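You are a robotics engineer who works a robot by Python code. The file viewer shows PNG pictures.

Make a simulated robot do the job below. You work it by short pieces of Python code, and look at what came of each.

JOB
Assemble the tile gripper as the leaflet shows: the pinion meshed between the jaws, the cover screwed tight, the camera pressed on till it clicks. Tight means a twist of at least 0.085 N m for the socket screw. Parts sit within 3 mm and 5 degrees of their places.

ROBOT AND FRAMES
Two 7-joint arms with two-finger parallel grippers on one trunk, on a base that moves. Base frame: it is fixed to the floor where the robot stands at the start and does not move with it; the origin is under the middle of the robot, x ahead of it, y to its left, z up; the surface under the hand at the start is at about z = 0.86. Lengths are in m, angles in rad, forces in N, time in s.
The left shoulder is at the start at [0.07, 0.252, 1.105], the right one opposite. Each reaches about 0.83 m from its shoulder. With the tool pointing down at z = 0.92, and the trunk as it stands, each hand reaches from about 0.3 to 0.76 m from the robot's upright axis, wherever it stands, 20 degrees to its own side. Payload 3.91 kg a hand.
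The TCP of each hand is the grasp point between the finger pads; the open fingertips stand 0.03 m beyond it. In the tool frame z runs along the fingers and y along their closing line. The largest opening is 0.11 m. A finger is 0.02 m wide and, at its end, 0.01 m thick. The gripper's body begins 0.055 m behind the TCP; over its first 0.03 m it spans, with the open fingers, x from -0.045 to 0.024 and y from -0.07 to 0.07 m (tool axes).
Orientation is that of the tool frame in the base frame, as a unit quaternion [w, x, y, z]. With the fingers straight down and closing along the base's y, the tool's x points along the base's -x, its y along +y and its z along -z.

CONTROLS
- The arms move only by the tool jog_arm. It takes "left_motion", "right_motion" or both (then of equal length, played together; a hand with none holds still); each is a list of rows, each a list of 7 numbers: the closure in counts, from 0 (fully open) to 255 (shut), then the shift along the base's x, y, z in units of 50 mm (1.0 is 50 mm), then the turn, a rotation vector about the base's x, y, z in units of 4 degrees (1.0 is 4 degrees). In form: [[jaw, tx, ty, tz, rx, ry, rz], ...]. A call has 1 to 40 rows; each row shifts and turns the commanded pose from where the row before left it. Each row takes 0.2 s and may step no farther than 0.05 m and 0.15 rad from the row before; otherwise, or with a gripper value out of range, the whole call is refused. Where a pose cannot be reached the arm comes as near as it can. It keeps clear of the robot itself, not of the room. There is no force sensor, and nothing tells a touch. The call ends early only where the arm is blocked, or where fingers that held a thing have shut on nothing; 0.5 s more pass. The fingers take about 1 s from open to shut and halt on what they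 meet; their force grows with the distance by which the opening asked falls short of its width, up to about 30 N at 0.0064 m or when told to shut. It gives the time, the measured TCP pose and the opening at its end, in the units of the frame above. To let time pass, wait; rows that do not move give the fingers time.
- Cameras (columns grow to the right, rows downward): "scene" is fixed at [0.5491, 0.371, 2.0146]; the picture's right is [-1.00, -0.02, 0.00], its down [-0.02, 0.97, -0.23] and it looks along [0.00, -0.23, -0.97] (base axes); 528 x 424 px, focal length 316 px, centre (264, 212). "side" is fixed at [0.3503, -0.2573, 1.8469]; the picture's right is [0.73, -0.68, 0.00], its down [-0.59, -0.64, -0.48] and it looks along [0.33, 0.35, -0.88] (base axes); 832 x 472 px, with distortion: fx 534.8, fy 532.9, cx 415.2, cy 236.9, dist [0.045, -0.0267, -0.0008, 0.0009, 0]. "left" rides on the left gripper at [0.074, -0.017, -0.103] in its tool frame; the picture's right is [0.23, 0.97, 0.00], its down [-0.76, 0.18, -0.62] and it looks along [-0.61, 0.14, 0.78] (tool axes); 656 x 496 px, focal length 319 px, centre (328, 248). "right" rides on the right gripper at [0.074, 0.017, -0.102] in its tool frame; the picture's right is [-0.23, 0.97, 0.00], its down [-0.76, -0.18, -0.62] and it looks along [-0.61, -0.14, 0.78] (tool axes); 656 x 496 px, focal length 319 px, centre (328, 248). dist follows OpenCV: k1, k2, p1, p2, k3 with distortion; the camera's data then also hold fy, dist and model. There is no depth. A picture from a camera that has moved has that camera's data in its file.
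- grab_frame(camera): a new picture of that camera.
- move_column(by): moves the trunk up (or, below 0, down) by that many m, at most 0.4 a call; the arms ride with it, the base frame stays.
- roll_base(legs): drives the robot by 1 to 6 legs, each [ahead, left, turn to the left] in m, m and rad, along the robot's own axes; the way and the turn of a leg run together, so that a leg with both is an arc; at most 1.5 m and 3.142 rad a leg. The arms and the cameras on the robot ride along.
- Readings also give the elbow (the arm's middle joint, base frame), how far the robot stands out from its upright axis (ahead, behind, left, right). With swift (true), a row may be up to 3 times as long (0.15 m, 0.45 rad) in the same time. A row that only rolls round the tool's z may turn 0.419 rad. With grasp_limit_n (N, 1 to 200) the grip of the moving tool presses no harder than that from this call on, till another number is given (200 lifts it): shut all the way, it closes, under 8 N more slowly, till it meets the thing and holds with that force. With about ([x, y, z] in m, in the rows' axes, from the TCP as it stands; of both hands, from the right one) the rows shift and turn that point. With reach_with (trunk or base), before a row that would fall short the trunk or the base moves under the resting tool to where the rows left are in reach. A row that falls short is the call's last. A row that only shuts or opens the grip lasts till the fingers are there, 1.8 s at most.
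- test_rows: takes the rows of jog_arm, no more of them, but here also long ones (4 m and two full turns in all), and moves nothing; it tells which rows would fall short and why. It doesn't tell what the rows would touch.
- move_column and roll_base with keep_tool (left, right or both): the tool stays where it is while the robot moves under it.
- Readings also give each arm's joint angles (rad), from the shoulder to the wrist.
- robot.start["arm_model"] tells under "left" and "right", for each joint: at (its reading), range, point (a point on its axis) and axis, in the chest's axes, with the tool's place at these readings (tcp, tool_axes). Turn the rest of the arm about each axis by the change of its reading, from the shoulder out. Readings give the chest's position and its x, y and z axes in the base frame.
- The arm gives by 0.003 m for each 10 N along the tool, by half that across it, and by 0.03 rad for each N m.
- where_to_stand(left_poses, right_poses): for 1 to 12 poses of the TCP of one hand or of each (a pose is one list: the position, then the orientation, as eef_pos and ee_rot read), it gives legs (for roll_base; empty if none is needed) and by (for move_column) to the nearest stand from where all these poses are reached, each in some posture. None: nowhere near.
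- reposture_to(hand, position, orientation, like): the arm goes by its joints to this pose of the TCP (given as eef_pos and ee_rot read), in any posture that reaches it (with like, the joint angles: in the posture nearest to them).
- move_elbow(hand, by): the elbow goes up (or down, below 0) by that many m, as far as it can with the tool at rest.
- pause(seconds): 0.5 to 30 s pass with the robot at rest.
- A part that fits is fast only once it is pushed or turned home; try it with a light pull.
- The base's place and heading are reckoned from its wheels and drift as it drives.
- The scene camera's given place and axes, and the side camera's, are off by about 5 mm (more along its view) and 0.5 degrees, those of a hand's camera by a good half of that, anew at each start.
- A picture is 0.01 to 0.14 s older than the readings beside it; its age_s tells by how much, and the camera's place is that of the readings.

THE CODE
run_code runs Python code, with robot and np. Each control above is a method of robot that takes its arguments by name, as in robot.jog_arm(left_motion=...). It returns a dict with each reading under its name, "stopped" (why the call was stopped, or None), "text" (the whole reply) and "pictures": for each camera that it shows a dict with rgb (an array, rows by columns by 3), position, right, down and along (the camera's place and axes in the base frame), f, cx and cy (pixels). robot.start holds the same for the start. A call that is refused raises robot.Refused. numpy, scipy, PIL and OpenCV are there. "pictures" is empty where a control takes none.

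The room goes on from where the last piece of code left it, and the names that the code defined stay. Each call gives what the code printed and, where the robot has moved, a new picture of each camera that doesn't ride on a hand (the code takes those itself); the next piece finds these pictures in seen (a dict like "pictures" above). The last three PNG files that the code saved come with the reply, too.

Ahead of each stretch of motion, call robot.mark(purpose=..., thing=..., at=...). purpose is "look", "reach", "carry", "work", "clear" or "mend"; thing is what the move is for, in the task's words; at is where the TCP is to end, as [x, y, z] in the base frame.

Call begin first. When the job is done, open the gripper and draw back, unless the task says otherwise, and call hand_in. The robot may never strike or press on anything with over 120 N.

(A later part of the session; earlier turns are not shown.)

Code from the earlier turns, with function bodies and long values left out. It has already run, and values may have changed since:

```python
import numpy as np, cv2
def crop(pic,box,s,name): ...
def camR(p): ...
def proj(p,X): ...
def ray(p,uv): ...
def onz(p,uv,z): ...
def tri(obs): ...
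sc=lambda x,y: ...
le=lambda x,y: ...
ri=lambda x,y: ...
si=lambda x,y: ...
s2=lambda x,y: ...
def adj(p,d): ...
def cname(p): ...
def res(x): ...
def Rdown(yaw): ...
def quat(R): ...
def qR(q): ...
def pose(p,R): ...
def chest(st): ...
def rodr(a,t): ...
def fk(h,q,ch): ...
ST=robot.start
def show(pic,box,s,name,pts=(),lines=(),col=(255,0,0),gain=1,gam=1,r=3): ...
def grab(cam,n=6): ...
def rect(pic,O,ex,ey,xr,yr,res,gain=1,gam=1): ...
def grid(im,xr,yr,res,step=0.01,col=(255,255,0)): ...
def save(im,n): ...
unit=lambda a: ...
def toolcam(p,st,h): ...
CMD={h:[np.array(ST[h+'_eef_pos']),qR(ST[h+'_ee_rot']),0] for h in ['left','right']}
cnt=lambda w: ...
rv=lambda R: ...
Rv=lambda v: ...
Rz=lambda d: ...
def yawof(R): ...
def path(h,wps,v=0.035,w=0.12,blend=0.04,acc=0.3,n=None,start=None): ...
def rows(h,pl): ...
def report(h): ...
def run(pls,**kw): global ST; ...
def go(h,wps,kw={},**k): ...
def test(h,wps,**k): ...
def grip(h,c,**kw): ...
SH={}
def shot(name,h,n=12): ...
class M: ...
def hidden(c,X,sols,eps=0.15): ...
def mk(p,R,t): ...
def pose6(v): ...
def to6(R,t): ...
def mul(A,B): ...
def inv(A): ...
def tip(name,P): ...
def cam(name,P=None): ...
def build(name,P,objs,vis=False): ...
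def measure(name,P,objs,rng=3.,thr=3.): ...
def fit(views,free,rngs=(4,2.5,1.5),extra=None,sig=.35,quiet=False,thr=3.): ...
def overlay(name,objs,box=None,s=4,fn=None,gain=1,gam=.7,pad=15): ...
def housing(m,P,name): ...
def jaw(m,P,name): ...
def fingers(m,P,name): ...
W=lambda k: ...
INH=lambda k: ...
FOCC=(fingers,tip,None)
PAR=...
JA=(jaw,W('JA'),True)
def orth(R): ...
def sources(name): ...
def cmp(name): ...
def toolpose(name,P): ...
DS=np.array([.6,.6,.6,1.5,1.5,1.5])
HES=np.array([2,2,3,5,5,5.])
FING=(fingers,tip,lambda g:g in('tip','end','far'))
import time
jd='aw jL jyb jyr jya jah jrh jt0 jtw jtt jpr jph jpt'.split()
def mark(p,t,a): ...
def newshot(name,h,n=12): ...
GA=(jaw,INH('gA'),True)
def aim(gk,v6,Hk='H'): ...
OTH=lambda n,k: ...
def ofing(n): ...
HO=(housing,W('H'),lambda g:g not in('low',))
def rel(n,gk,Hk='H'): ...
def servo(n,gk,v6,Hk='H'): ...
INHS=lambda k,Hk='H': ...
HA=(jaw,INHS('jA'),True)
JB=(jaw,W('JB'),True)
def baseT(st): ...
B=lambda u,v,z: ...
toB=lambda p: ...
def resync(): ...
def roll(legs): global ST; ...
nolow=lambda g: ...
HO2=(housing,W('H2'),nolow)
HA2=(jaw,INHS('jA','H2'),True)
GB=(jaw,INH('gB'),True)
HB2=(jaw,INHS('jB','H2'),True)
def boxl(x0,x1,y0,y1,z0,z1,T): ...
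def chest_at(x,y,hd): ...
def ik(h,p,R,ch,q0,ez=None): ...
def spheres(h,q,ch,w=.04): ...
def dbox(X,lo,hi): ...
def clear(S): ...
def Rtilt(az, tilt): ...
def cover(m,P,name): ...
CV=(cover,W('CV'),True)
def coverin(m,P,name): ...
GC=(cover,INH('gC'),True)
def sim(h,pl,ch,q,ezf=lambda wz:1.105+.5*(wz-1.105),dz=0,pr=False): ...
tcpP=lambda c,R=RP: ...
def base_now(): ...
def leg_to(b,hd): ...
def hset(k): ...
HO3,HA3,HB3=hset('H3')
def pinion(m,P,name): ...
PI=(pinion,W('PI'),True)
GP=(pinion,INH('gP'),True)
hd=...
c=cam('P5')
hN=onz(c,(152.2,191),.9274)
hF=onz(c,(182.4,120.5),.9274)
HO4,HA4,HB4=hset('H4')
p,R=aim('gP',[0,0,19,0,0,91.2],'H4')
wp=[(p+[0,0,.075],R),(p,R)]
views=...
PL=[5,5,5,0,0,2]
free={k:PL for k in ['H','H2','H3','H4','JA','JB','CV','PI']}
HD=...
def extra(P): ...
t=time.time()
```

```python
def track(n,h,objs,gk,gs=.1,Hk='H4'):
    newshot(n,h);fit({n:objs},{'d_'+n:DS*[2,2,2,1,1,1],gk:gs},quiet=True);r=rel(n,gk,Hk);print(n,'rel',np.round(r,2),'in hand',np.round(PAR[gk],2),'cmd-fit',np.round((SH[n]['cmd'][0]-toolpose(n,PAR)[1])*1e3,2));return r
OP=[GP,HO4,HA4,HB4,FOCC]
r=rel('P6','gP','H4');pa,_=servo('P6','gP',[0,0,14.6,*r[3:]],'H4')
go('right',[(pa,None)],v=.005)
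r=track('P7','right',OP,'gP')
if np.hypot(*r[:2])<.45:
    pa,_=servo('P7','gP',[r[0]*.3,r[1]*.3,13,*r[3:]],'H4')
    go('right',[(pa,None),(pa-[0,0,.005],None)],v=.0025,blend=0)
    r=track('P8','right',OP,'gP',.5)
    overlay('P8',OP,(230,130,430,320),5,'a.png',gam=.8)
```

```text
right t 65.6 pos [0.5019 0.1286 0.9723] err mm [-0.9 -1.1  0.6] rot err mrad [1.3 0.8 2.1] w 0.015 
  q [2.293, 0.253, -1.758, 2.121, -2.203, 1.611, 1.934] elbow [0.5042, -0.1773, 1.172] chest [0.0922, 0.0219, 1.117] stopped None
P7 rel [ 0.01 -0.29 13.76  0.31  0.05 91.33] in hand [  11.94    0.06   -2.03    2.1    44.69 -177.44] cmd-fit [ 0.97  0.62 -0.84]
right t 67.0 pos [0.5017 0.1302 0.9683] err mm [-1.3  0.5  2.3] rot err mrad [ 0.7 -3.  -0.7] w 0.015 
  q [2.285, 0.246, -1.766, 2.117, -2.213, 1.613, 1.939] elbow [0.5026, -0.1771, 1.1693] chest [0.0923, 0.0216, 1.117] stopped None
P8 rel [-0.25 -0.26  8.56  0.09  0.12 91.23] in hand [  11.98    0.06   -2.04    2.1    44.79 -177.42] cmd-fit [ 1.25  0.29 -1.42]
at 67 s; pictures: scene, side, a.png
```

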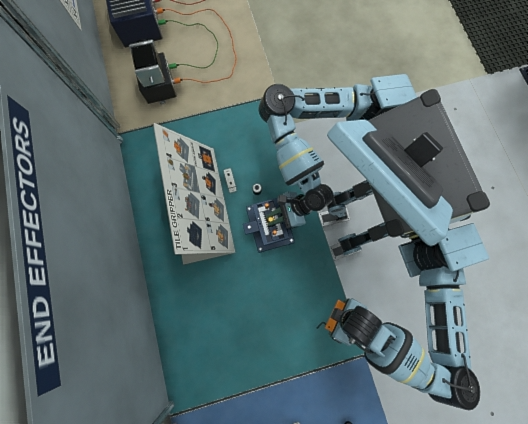

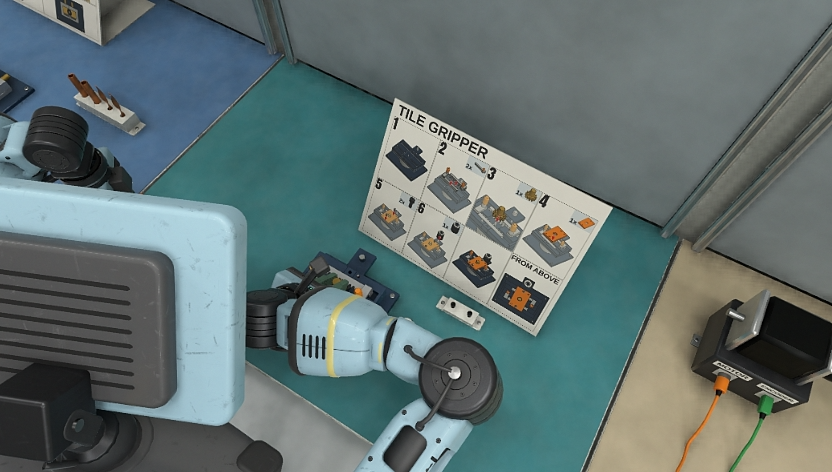

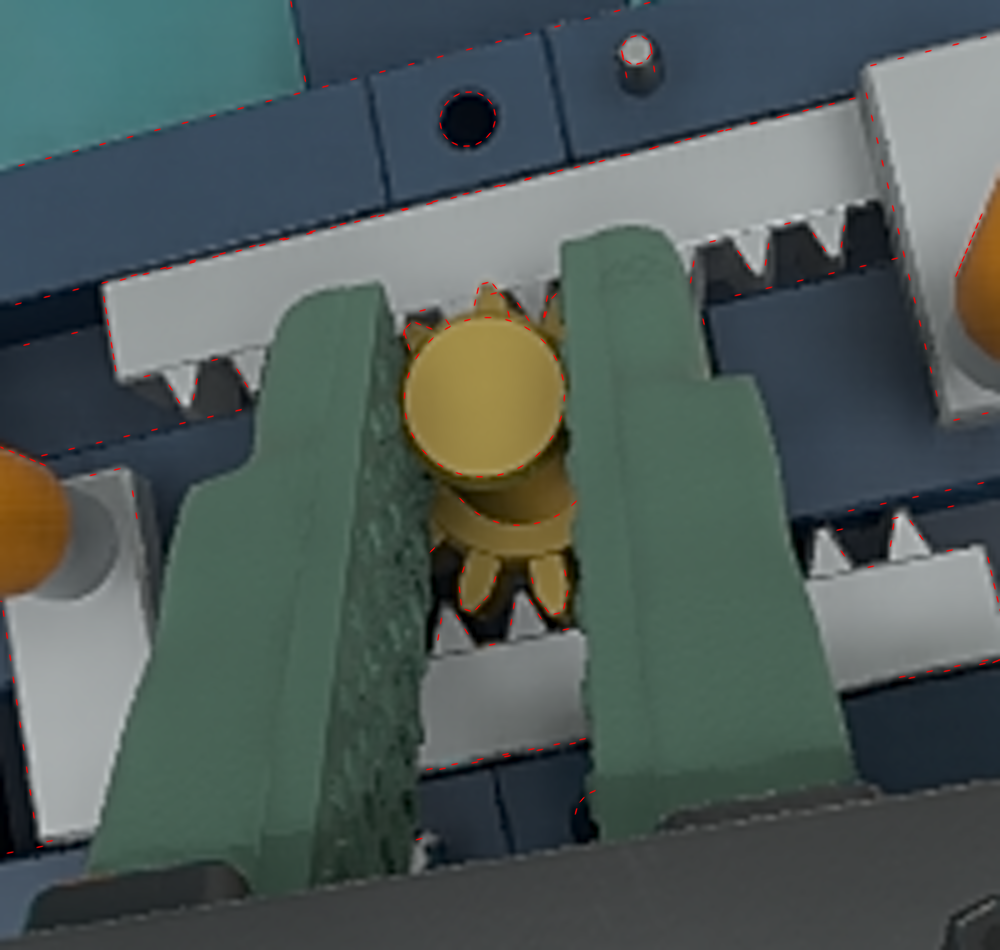

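```python
pa,_=servo('P8','gP',[-.05,-.05,-.2,*r[3:]],'H4')
go('right',[(pa,None)],v=.003)
r=track('P9','right',OP,'gP',.5)
overlay('P9',OP,(230,130,430,320),5,'a.png',gam=.8)
```

```text
right t 68.3 pos [0.5019 0.129  0.9583] err mm [-1.4 -0.6  1.1] rot err mrad [2.9 2.9 2.9] w 0.015 
  q [2.269, 0.248, -1.78, 2.119, -2.236, 1.606, 1.946] elbow [0.5078, -0.1779, 1.1627] chest [0.0922, 0.0219, 1.117] stopped None
P9 rel [-0.04  0.04  0.3   0.31  0.19 91.35] in hand [  11.98    0.05   -2.05    2.11   44.8  -177.43] cmd-fit [ 1.08  0.41 -1.94]
at 68 s; pictures: scene, side, a.png
```

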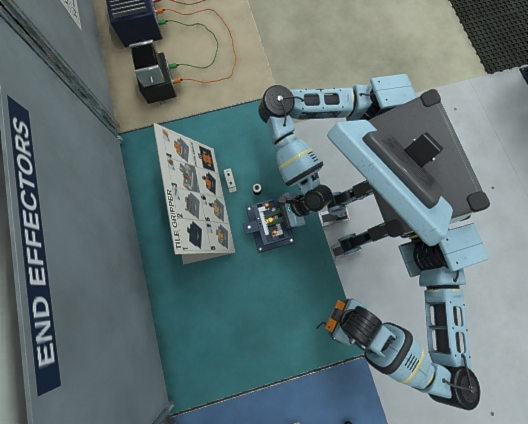

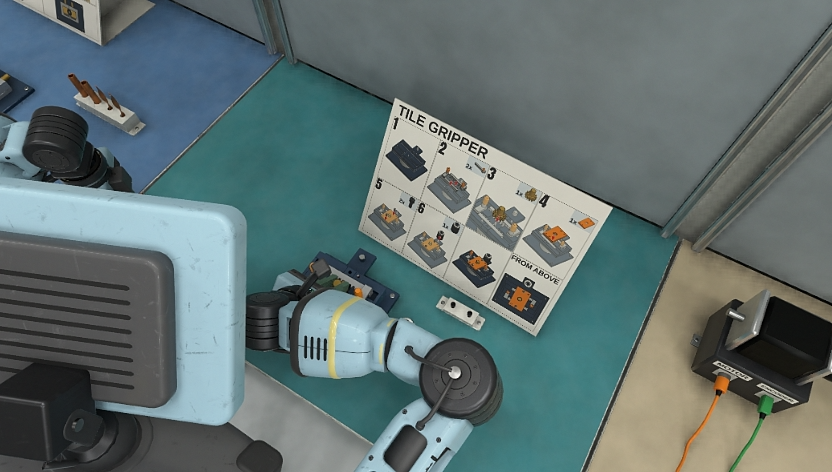

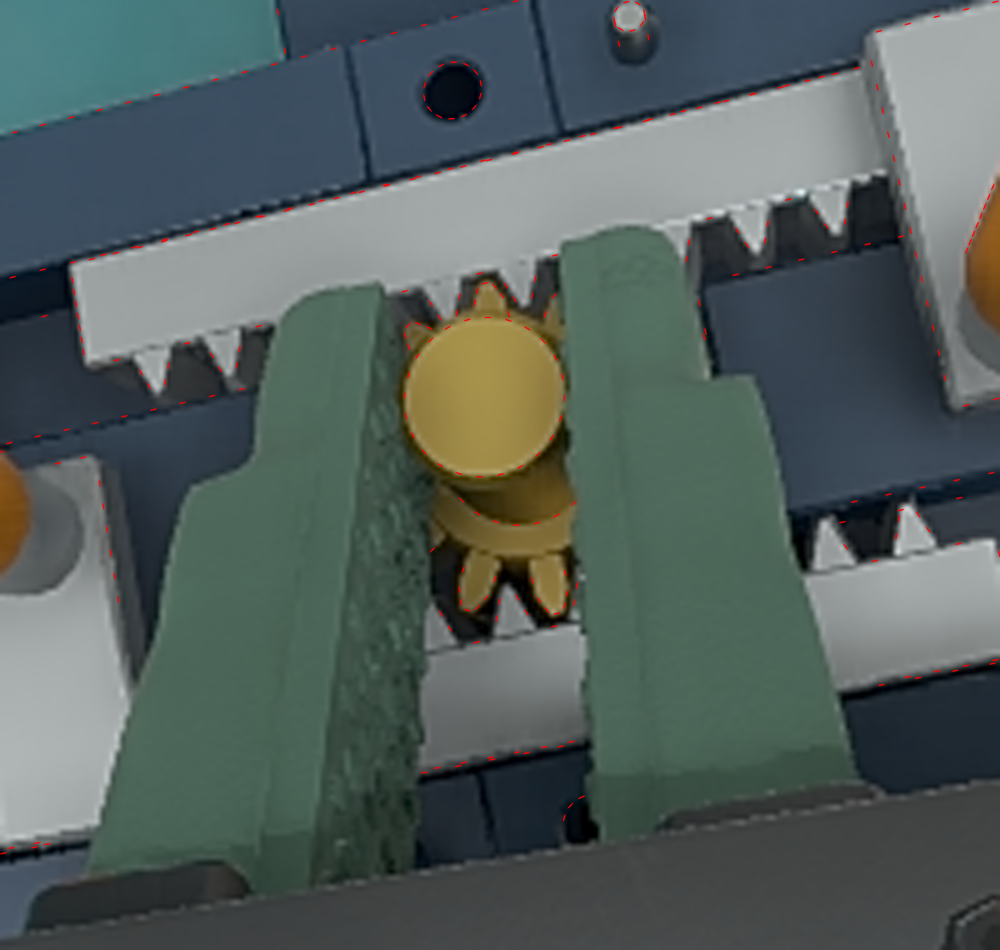

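```python
PAR['pi']=r.copy();PAR['pi'][3:5]=0
mark('clear','pinion',CMD['right'][0]+[0,0,.065])
grip('right',cnt(.026))
go('right',[(CMD['right'][0]+[0,0,.065],None)],v=.03)
HP4=(pinion,INHS('pi','H4'),True)
newshot('P10','right')
fit({'P10':[HP4,HO4,HA4,HB4,FOCC]},{'d_P10':DS*[2,2,2,1,1,1],'pi':[1,1,1,0,0,3],'jA':[1,.3,0,0,0,.2],'jB':[1,.3,0,0,0,.2]})
overlay('P10',[HP4,HO4,HA4,HB4,FOCC],(200,100,450,320),5,'a.png',gam=.8)
def screw(m,P,name):  # origin at the head's top
    r,h=P['sr'],P['sh']
    m.circ(0,0,0,P['srt'],20,'top');m.circ(0,0,-h,r,20,'bot');m.sil(0,0,-h,0,r,4,'side');m.cyl(0,0,-h,-.3,r)
    m.sil(0,0,-h-P['sL'],-h,P['ssr'],10,'shank');m.circ(0,0,-h-P['sL'],P['sst'],16,'tip');m.cyl(0,0,-h-P['sL']+.3,-h,P['ssr'])
c5=cam('P5');c0=cam('P0');c1=cam('P1');c10=cam('P10')
D34=mul(pose6(PAR['H4']),inv(pose6(PAR['H3'])))
mv=lambda c,D:mk(c,D[0]@camR(c),D[0]@c['position']+D[1])
ims=[show(c5,(350,115,460,190),8,None,gam=.6),show(c0,(305,70,415,145),8,None,gam=.6),show(c1,(110,60,220,135),8,None,gam=.6)]
uv=proj(c10,[.671,-.04,.88])[0];print(uv)
ims.append(show(c10,(int(uv[0])-55,max(int(uv[1])-37,0),int(uv[0])+55,max(int(uv[1])-37,0)+75),8,None,gam=.6))
save(np.vstack([np.hstack(ims[:2]),np.hstack(ims[2:])]),'b.png')
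```

```text
right t 68.9 pos [0.5019 0.1291 0.9584] err mm [-1.4 -0.5  1.2] rot err mrad [2.9 2.9 2.9] w 0.026 
  q [2.269, 0.248, -1.778, 2.119, -2.236, 1.606, 1.946] elbow [0.5078, -0.1779, 1.1627] chest [0.0922, 0.0219, 1.117] stopped None
right t 70.4 pos [0.5022 0.1298 1.0226] err mm [-1.1  0.2  0.4] rot err mrad [2.9 2.9 2.9] w 0.026 
  q [2.367, 0.267, -1.667, 2.101, -2.089, 1.635, 1.866] elbow [0.4985, -0.1838, 1.2022] chest [0.0918, 0.0216, 1.1168] stopped None
P10 n 488 med|r| 0.18; 
   d_P10 [-0.2   0.34  0.6  -0.36  0.36 -1.03] +- [0.14 0.15 0.18 1.27 1.2  0.81]
   pi [-0.17 -0.12 -0.09  0.    0.   91.28] +- [0.11 0.15 0.77 0.28]
   jA [-49.2    0.09   0.05   0.     0.     0.06] +- [0.13 0.13 0.17]
   jB [  48.04    0.14    0.03    0.      0.   -179.87] +- [0.1  0.1  0.11]

[590.7193  64.8811]
at 70 s; pictures: scene, side, a.png, b.png
```

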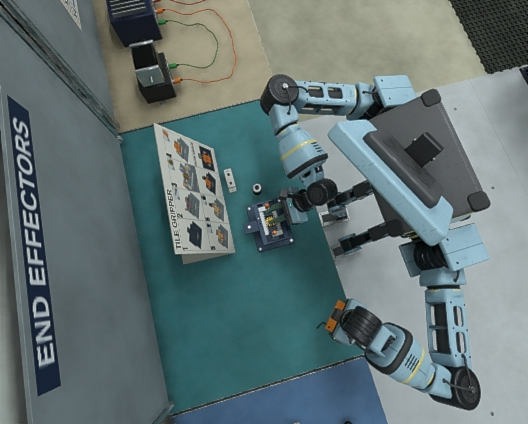

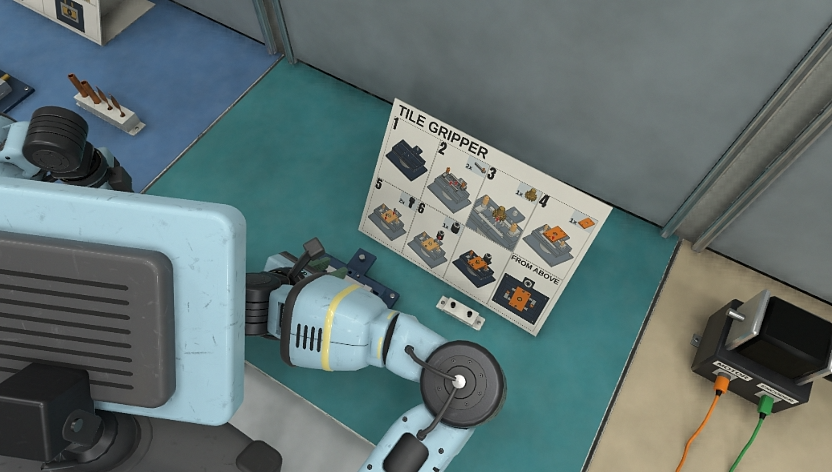

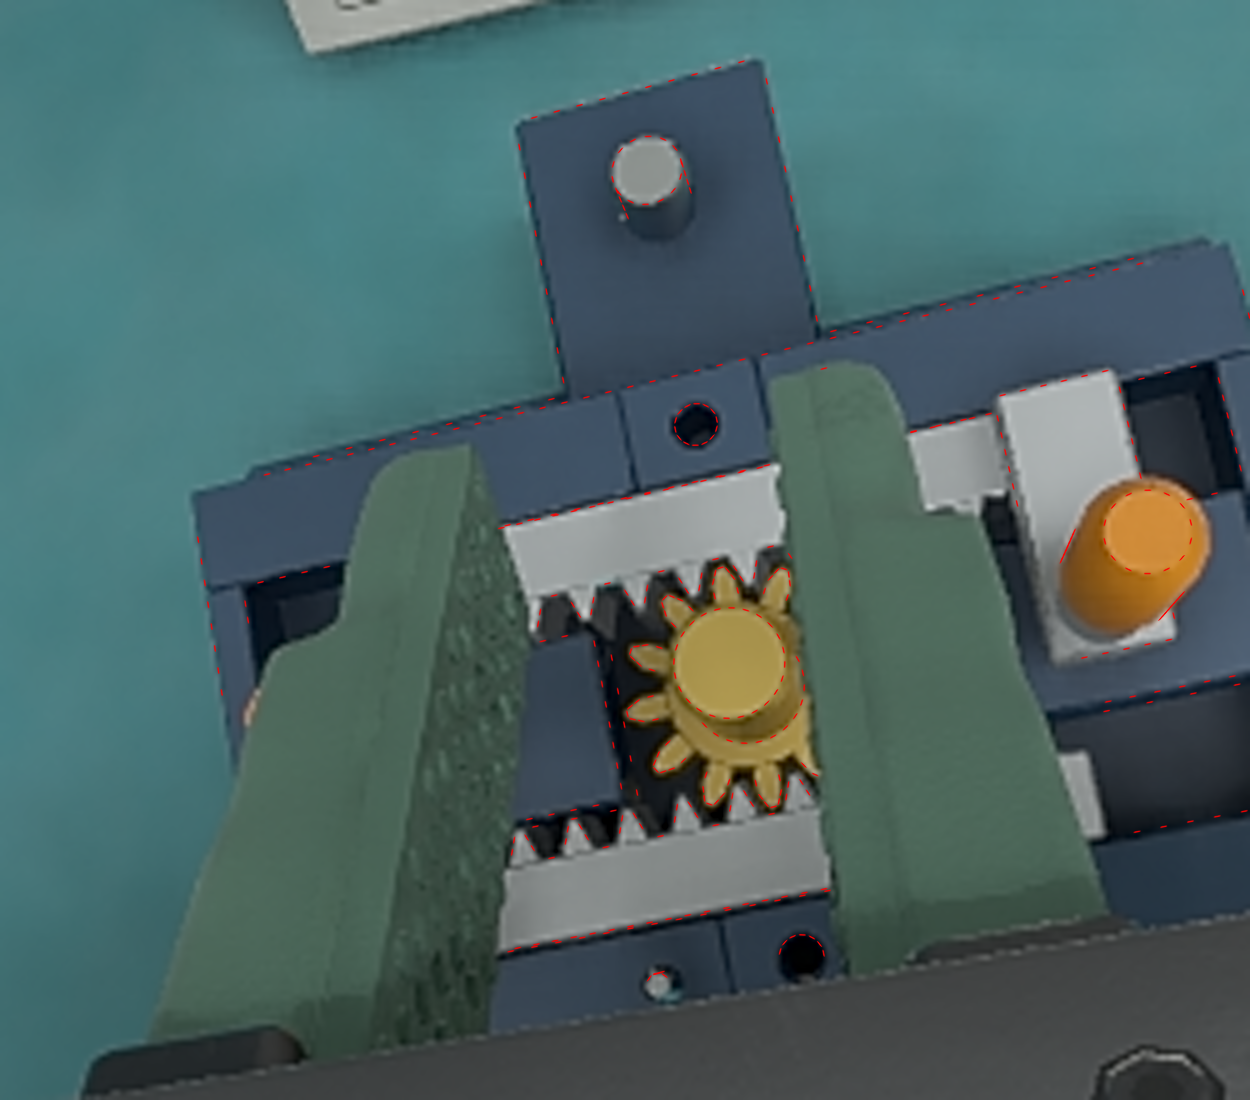

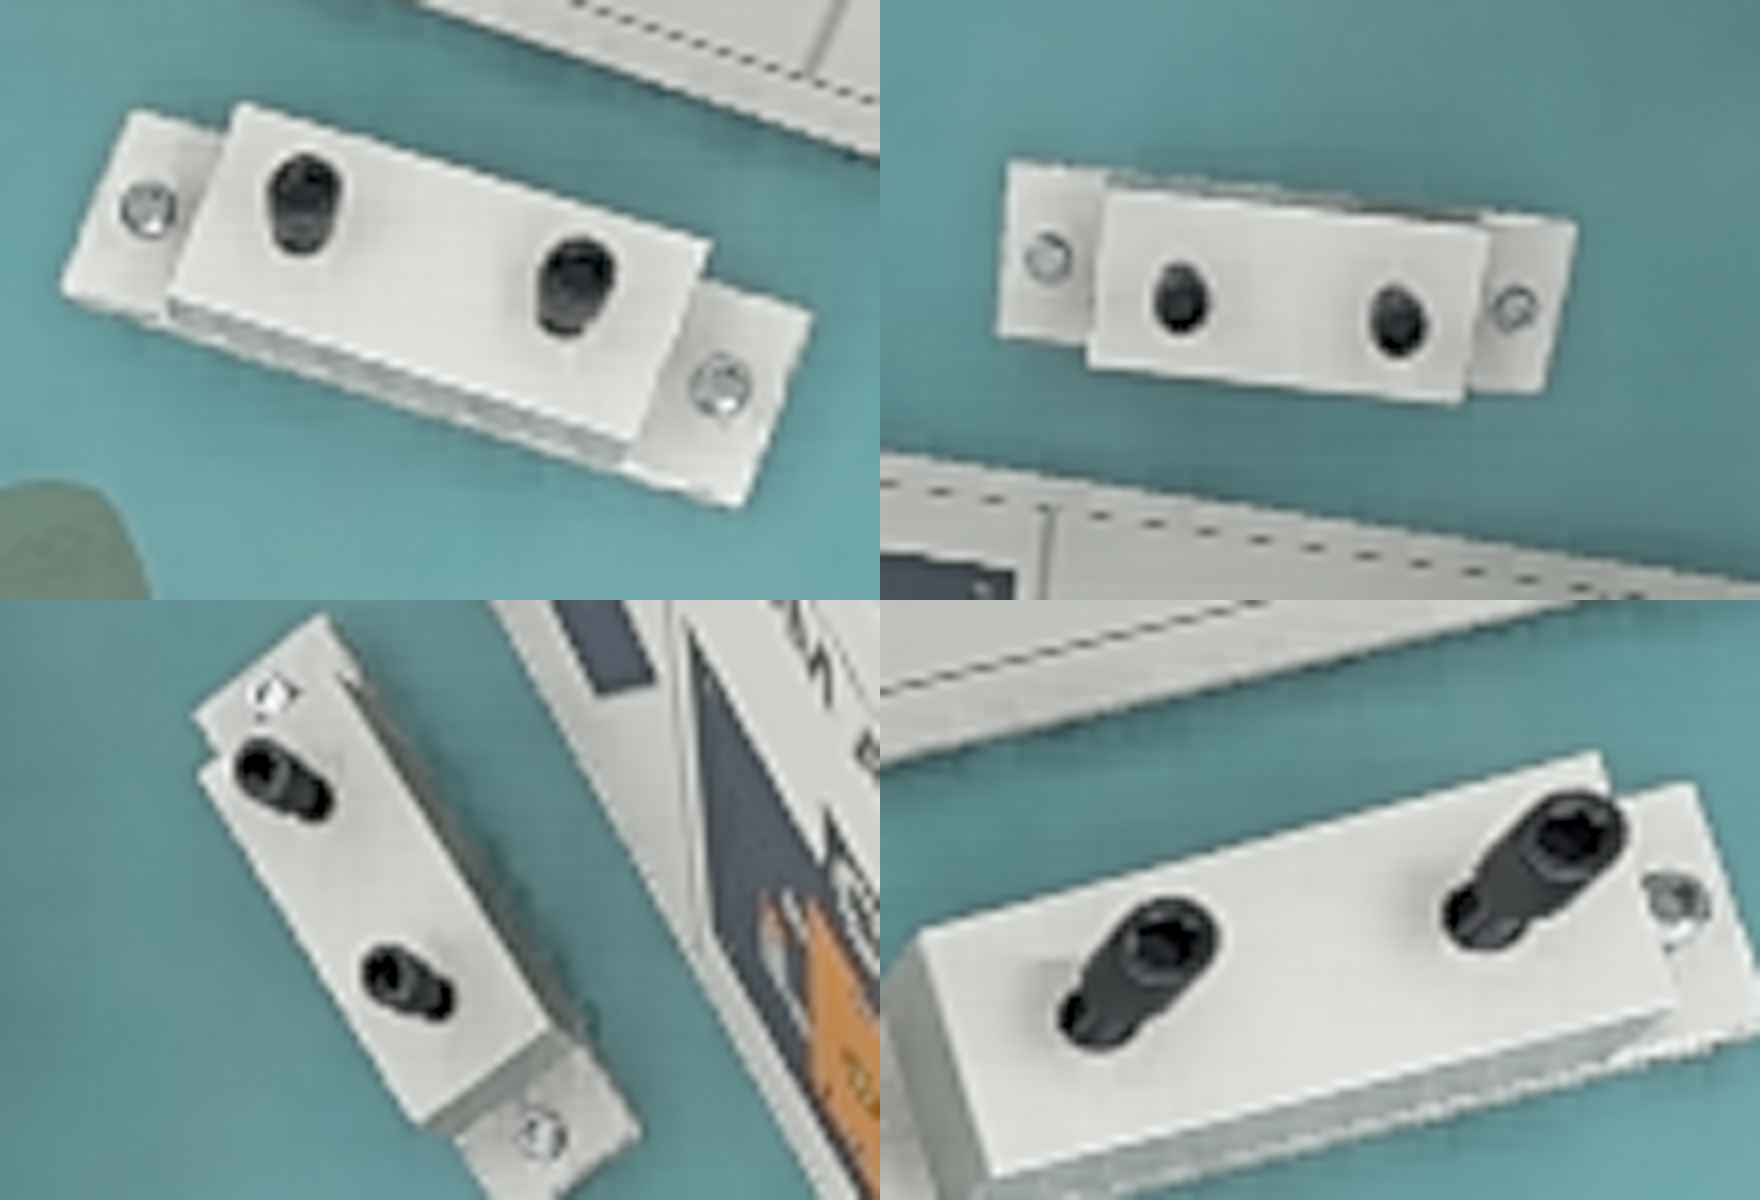

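```python
HK={'P5':'H4','P10':'H4','P6':'H4','P0':'H3','P1':'H3','B0r':'H2','0right':'H','A4':'H'}
HF=lambda k:(lambda name,P:mul(pose6(P[HK.get(name,'H4')]),pose6(P[k])))
camH=lambda n:mv(cam(n),inv(pose6(PAR[HK.get(n,'H4')])))
o={'P5':(350,115),'P0':(305-110,70),'P1':(110,60-75),'P10':(535-110,27-75)}
def T_(d): return tri([(camH(n),np.array(o[n])+np.array(uv)/8) for n,uv in d.items()])
s1=T_({'P5':(305,187),'P0':(1399,328),'P1':(260,768),'P10':(1171,939)});s2=T_({'P5':(579,270),'P0':(1181,305),'P1':(387,974),'P10':(1574,832)})
k1=T_({'P5':(238,102),'P0':(1463,403),'P10':(917,930)});k2=T_({'P5':(630,443),'P0':(1103,187),'P1':(420,1124),'P10':(1678,1006)})
print(s1,s2,k1,k2,sep='\n')
def holder(m,P,name):
    a,b=P['kx'],P['ky'];m.rec(-a,a,-b,b,0,(20,10),'top');m.box(-a,a,-b,b,-12,0)
    for s in(1,-1): m.circ(s*P['kd'],0,0,P['kr'],14,'hole')
PAR.update(kx=32.,ky=14.,kd=18.,kr=3.2,sr=4.25,srt=4.1,sh=5.,sL=14.,ssr=2.5,sst=2.1,K=np.r_[(k1[0]+k2[0])*500,0,0,0],S1=np.r_[s1[0]*1e3,0,0,0],S2=np.r_[s2[0]*1e3,0,0,0])
KO=(holder,HF('K'),True);S1=(screw,HF('S1'),True);S2=(screw,HF('S2'),True)
vs={n:[KO,S1,S2] for n in ['P5','P0','P1','P10','B0r']}
fit(vs,{'K':[2,2,2,0,0,2],'S1':[1,1,1,3,3,0],'S2':[1,1,1,3,3,0],'kx':1,'ky':1,'kd':.5,'kr':.5,'sr':.5,'srt':.5,'sh':.5,'ssr':.5},(3,2,1.5))
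def ov(n,objs,X,r=(55,37),s=8,**k):
    uv=proj(cam(n),X)[0].astype(int);uv=np.clip(uv,r,(656-r[0],496-r[1]));return overlay(n,objs,(uv[0]-r[0],uv[1]-r[1],uv[0]+r[0],uv[1]+r[1]),s,**k)
ims=[ov(n,vs[n],HF('K')(n,PAR)[1],gam=.6) for n in ['P5','P0','P1','P10']]
save(np.vstack([np.hstack(ims[:2]),np.hstack(ims[2:])]),'b.png')
```

```text
(array([ 0.1922,  0.0999, -0.0436]), [array([0.1, 0.3]), array([0.2, 0.5]), array([-0. ,  0.3]), array([0., 0.])])
(array([ 0.2282,  0.1   , -0.0437]), [array([0.1, 0.2]), array([0.3, 0.5]), array([0. , 0.2]), array([0.3, 0.2])])
(array([ 0.1778,  0.1136, -0.0552]), [array([-0.1,  0.1]), array([-0. ,  0.3]), array([0.2, 0.3])])
(array([ 0.2421,  0.0862, -0.0565]), [array([ 0.4, -0. ]), array([0.5, 0.3]), array([-0. ,  0.5]), array([-0.1,  0.1])])
P5 n 155 med|r| 0.09; P0 n 149 med|r| 0.24; P1 n 168 med|r| 0.08; P10 n 165 med|r| 0.07; B0r n 162 med|r| 0.27; 
   K [210.08  99.92 -55.76   0.     0.    -0.  ] +- [0.06 0.05 0.1  0.15]
   S1 [192.03  99.95 -44.01   0.08   0.32   0.  ] +- [0.09 0.11 0.16 1.2  1.17]
   S2 [228.13  99.95 -44.02   0.42   0.41   0.  ] +- [0.09 0.11 0.15 1.18 1.21]
   kx 31.95 +- [0.07];   ky 14.03 +- [0.05];   kd 18.0 +- [0.11];   kr 3.76 +- [0.09];   sr 4.61 +- [0.06];   srt 4.59 +- [0.06];   sh 5.75 +- [0.21];   ssr 3.78 +- [0.11];
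at 70 s; pictures: b.png
```

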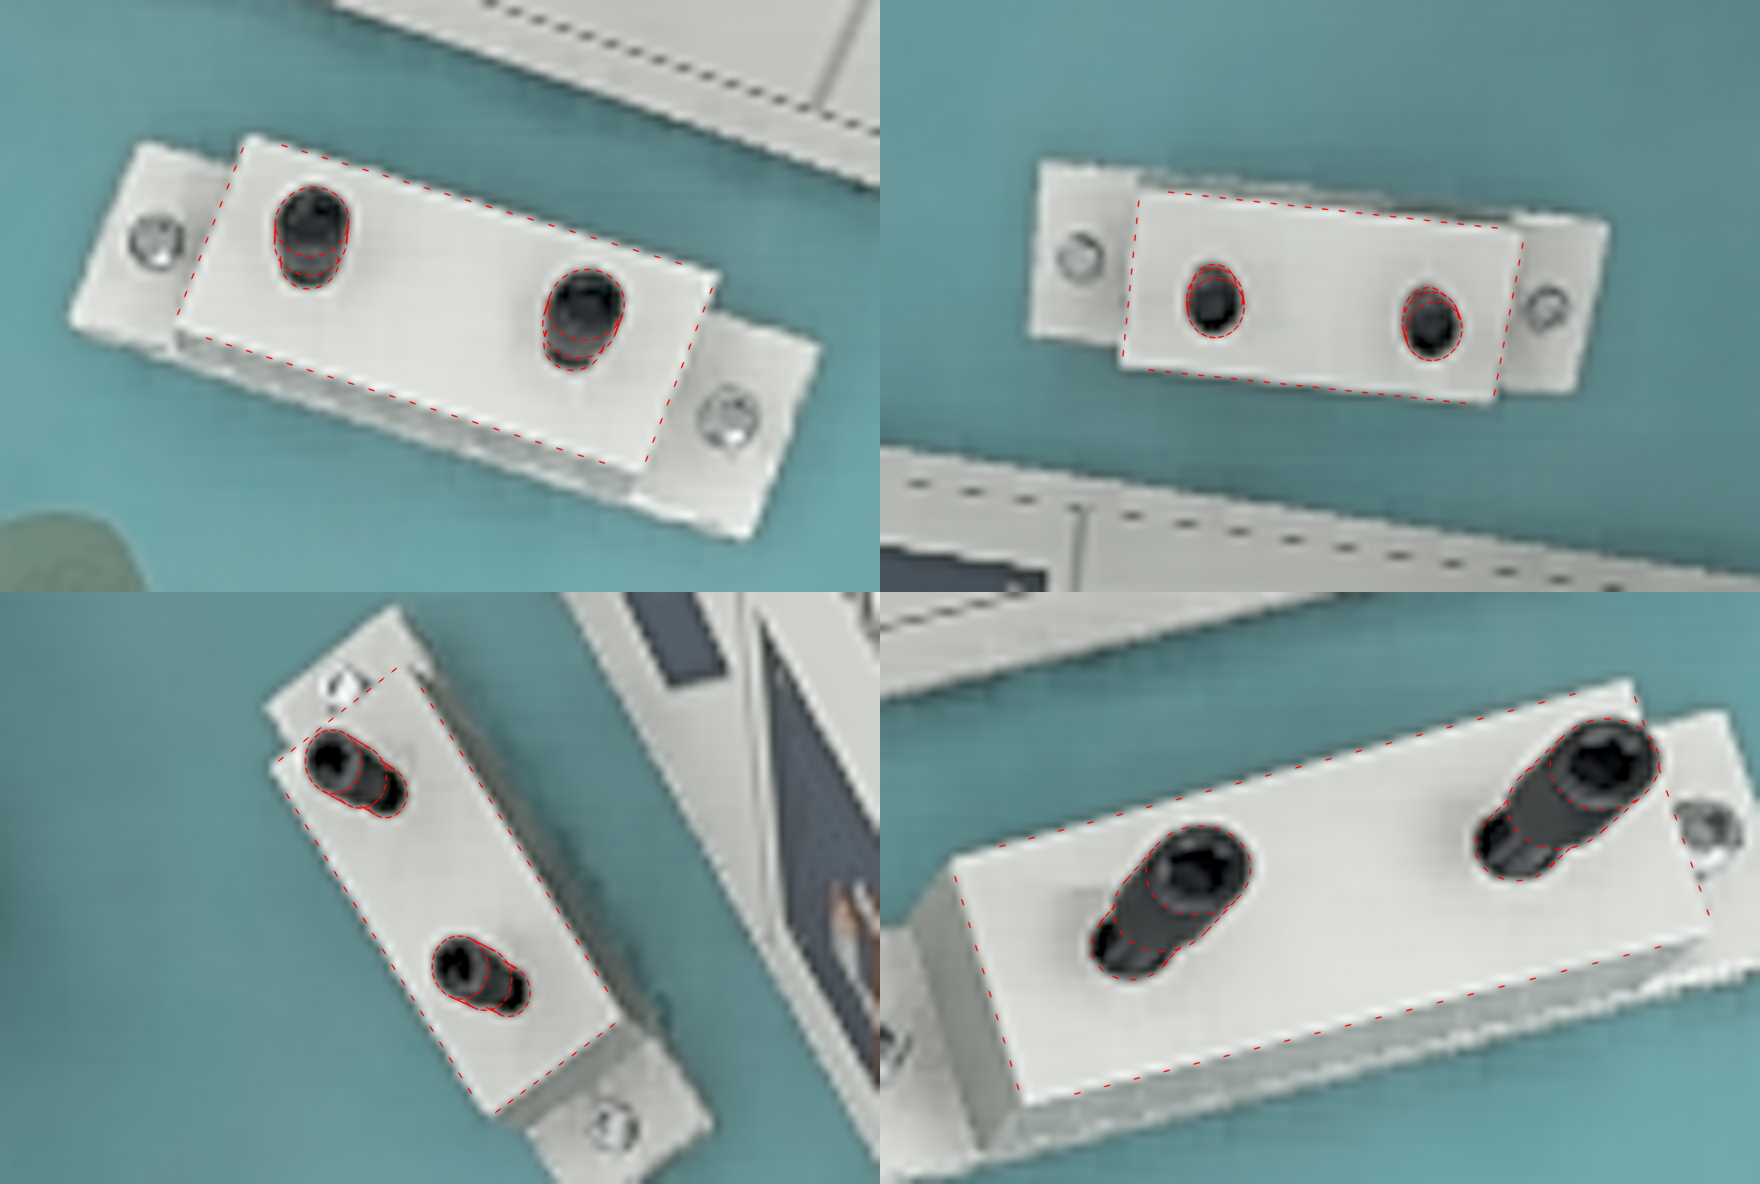

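```python
Hw=lambda x,y,z:pose6(PAR['H4'])[0]@np.array([x,y,z])/1e3+pose6(PAR['H4'])[1]
YH=PAR['H4'][5]+90
RS=Rdown(YH);gS=Hw(192,100,-44-5.2+30)
wpr=[(Hw(140,45,95),Rdown(-75)),(gS+[0,0,.04],RS,cnt(.024))]
plr=path('right',wpr,w=.14,blend=.05)
p,R=aim('gC',[0,0,7.2+28,0,0,0],'H4');print(yawof(R))
pll=path('left',[(np.r_[p[:2],1.045],R),(p,R)],blend=.02,v=.035)
n0=max(len(plr)-len(pll)+4,0);hold=lambda h:(CMD[h][0],CMD[h][1],CMD[h][2])
pll=[hold('left')]*n0+pll;plr=plr+[plr[-1]]*(len(pll)-len(plr));print(len(pll),n0)
ql=np.array(ST['left_joint angles']);qr=np.array(ST['right_joint angles']);ch=chest(ST);dm=[]
for a,b in zip(pll,plr):
    ql,_=ik('left',a[0],a[1],ch,ql,ez=1.15);qr,_=ik('right',b[0],b[1],ch,qr,ez=1.19)
    A_=spheres('left',ql,ch,.092);B_=spheres('right',qr,ch,.025)
    dm.append((round(1e3*(np.linalg.norm(A_[:,None,:3]-B_[None,:,:3],axis=2)-A_[:,None,3]-B_[None,:,3]).min()),clear(B_)['leaf'][0]))
print(dm,qr,ql)
print(robot.test_rows(left_motion=rows('left',pll),right_motion=rows('right',plr))['text'])
```

```text
-74.06085456422286
31 16
[(249, 188), (259, 184), (272, 179), (286, 174), (301, 168), (316, 163), (331, 158), (346, 152), (361, 148), (366, 143), (368, 138), (370, 132), (371, 126), (372, 119), (373, 114), (376, 109), (369, 103), (353, 98), (329, 92), (303, 87), (278, 81), (256, 76), (235, 71), (216, 66), (197, 61), (174, 58), (147, 55), (115, 55), (97, 55), (93, 55), (93, 55)] [ 2.4013  0.5431 -1.9909  1.4288 -1.2581  1.3722 -2.3421] [ 2.2049  0.1771 -1.5212  1.5372  1.6929 -1.6458 -0.2078]
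every row is in reach
at 70 s; pictures: scene, side
```

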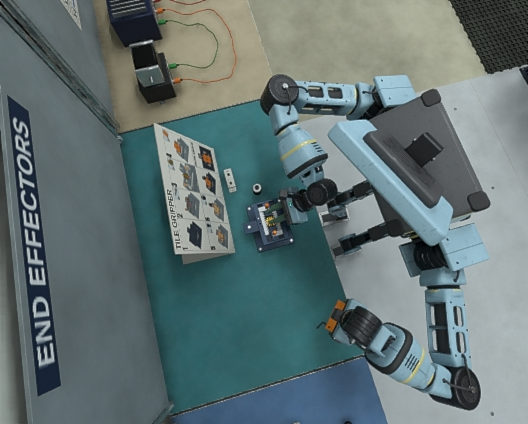

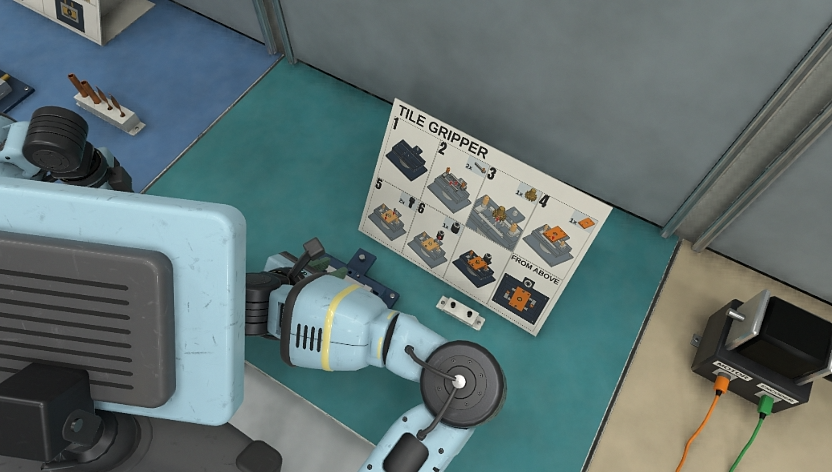

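```python
mark('carry','cover',p-[0,0,.028])
run({'left':pll,'right':plr})
OC=[GC,HO4,HA4,HB4,HP4,FOCC]
r=track('C5','left',OC,'gC',.3)
newshot('S0','right')
overlay('C5',OC,(80,0,580,350),3,'a.png',gam=.8)
overlay('S0',[KO,S1,S2,HO4,FING],(0,0,656,400),2,'b.png',gam=.8)
```

```text
left t 77.0 pos [0.5155 0.1297 0.9871] err mm [-0.7 -2.   0.4] rot err mrad [ 1.3 -3.7  1.2] w 0.0914 
  q [2.173, 0.169, -1.482, 1.536, 1.656, -1.677, -0.201] elbow [0.3497, 0.3865, 1.1426] chest [0.0919, 0.0217, 1.1169] stopped None
right t 77.0 pos [ 0.6644 -0.0249  0.9495] err mm [-0.4 -0.8  1.1] rot err mrad [-5.9 -0.8 -2.9] w 0.0232 
  q [2.175, 0.588, -1.628, 1.431, -1.494, 1.581, -2.295] elbow [0.5059, -0.2885, 1.1367] chest [0.0919, 0.0217, 1.1169] stopped None
C5 rel [ 1.18 -0.26 35.33  0.29  0.1  -0.12] in hand [-1.29 -0.2   6.44  0.09  0.13  0.01] cmd-fit [0.02 1.37 0.22]
at 77 s; pictures: scene, side, a.png, b.png
```

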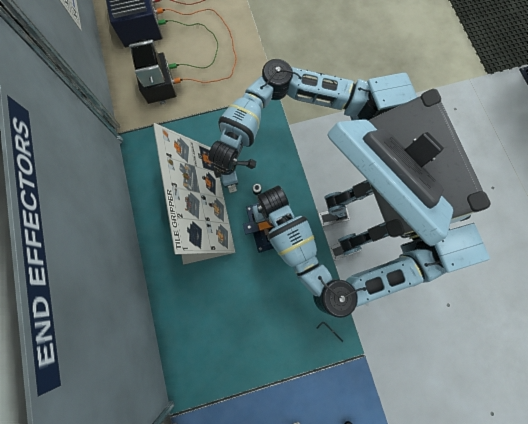

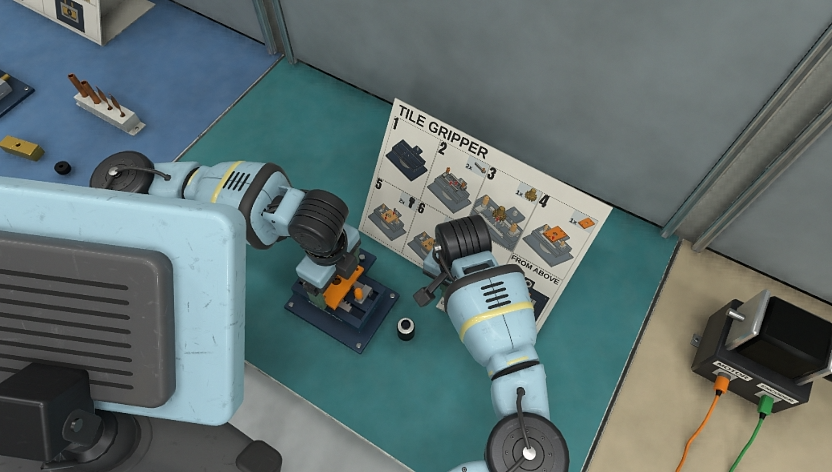

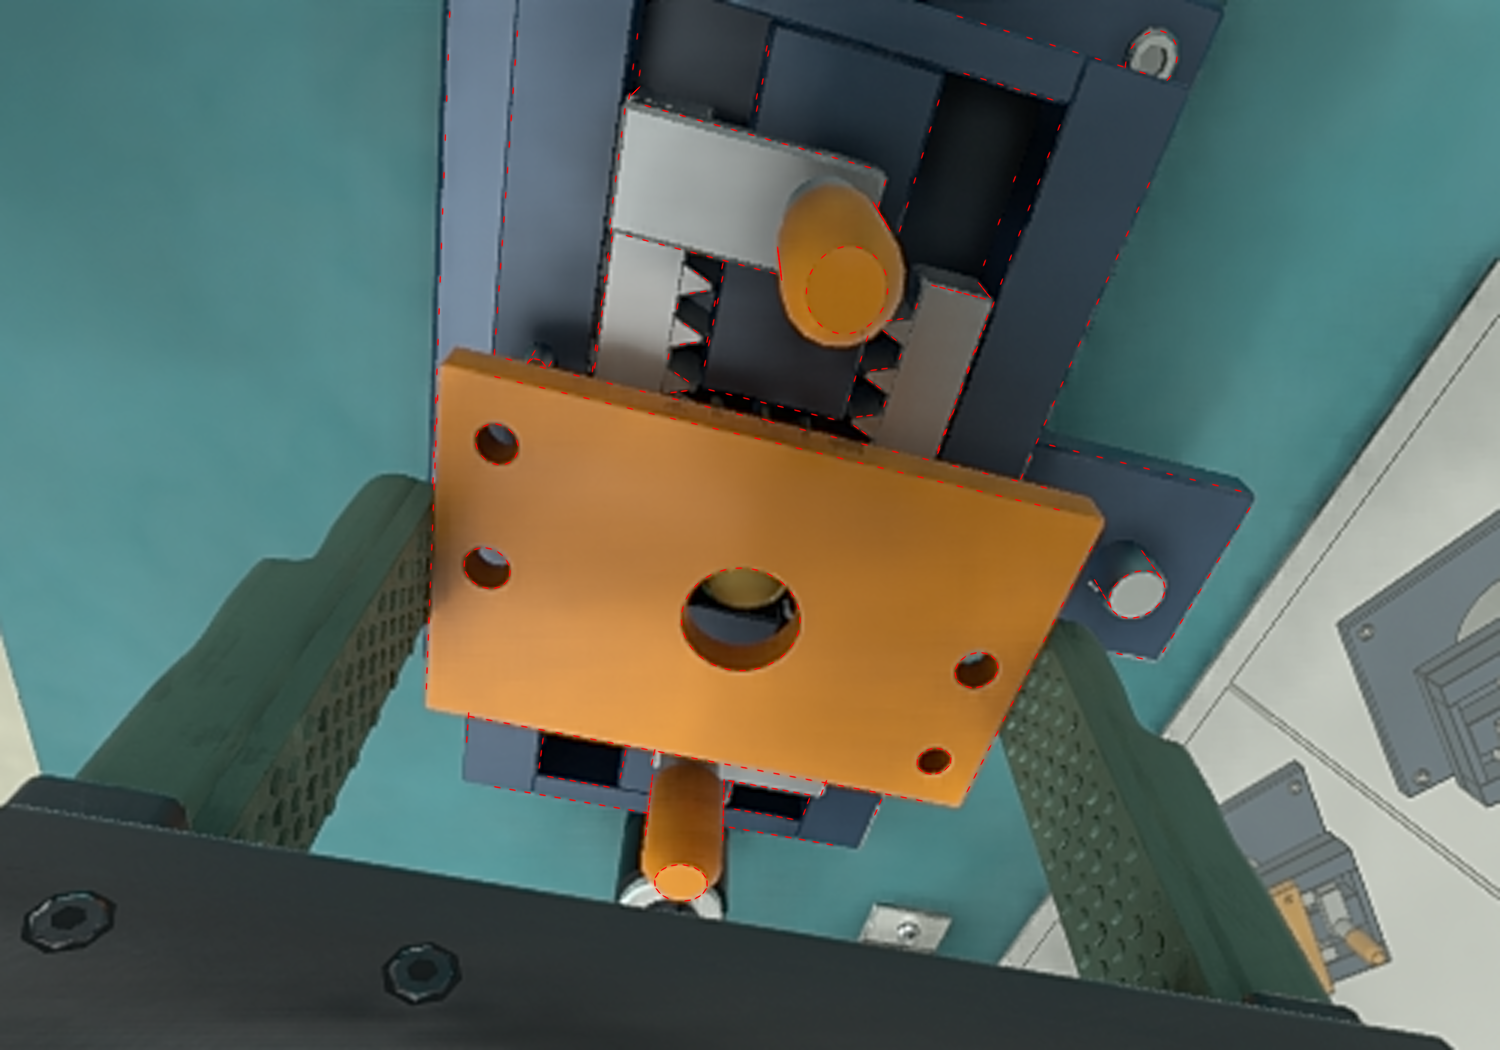

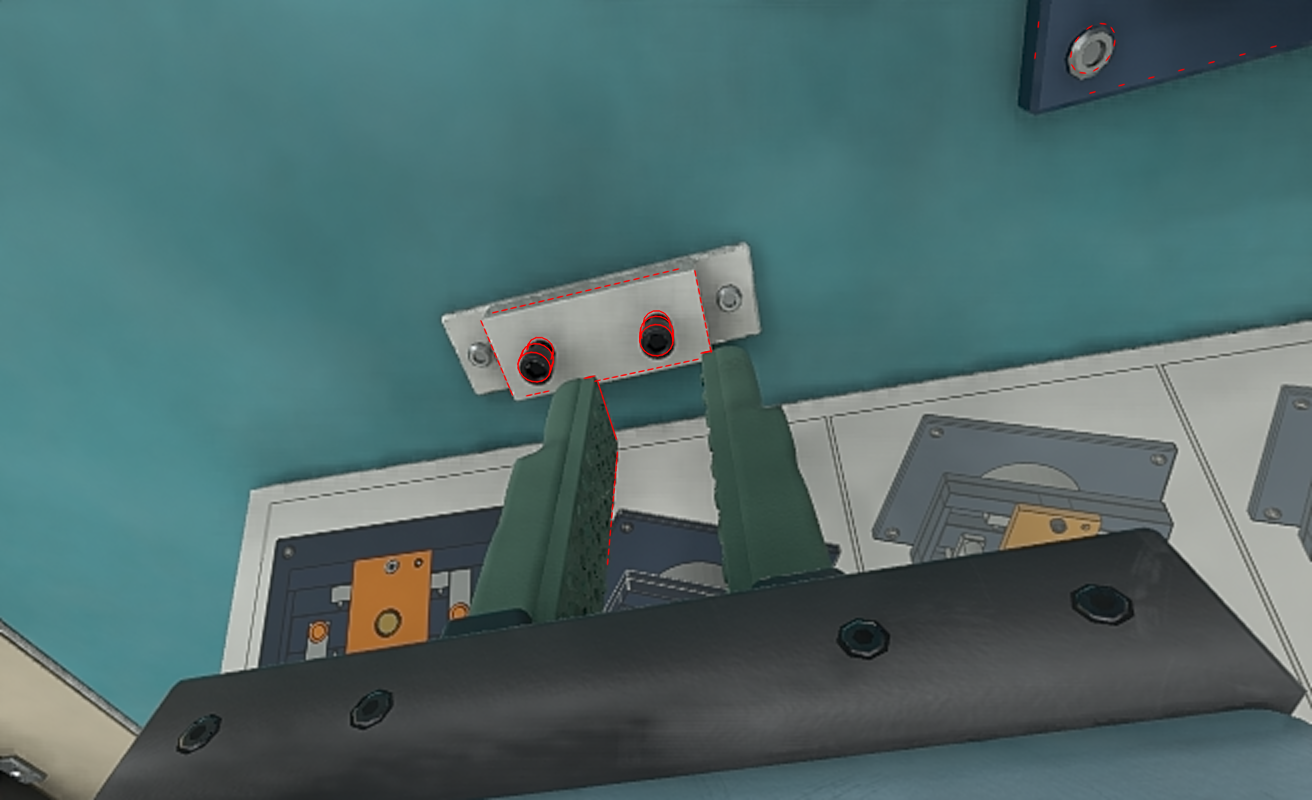

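```python
pa,_=servo('C5','gC',[0,0,31,*r[3:]],'H4')
go('left',[(pa,None)],v=.005)
r=track('C6','left',OC,'gC',.1)
if np.hypot(*r[:2])<.7:
    pa,_=servo('C6','gC',[r[0]*.3,r[1]*.3,29,*r[3:]],'H4')
    go('left',[(pa,None),(pa-[0,0,.0135],None)],v=.005,blend=0)
    r=track('C7','left',OC,'gC',.3)
    overlay('C7',OC,(80,0,580,350),3,'a.png',gam=.8)
```

```text
left t 78.0 pos [0.5163 0.1316 0.9825] err mm [ 0.1 -1.3  0.1] rot err mrad [ 0.9 -0.9  1.2] w 0.0914 
  q [2.164, 0.175, -1.485, 1.541, 1.649, -1.674, -0.201] elbow [0.3472, 0.3899, 1.1371] chest [0.0918, 0.0216, 1.1169] stopped None
C6 rel [-0.34  0.3  30.95  0.28  0.1  -0.09] in hand [-1.3  -0.17  6.43  0.1   0.13 -0.01] cmd-fit [-0.16  0.97  0.25]
left t 79.5 pos [0.5156 0.1314 0.9672] err mm [-0.4 -1.3  0.2] rot err mrad [ 0.9 -0.9  1.2] w 0.0914 
  q [2.14, 0.178, -1.499, 1.548, 1.625, -1.653, -0.201] elbow [0.3481, 0.3895, 1.1307] chest [0.0919, 0.0216, 1.1169] stopped None
C7 rel [-0.94  1.01 15.54  0.24  0.04 -0.12] in hand [-1.32 -0.14  6.43  0.09  0.09 -0.03] cmd-fit [-0.8  -0.08  0.21]
at 80 s; pictures: scene, side, a.png
```

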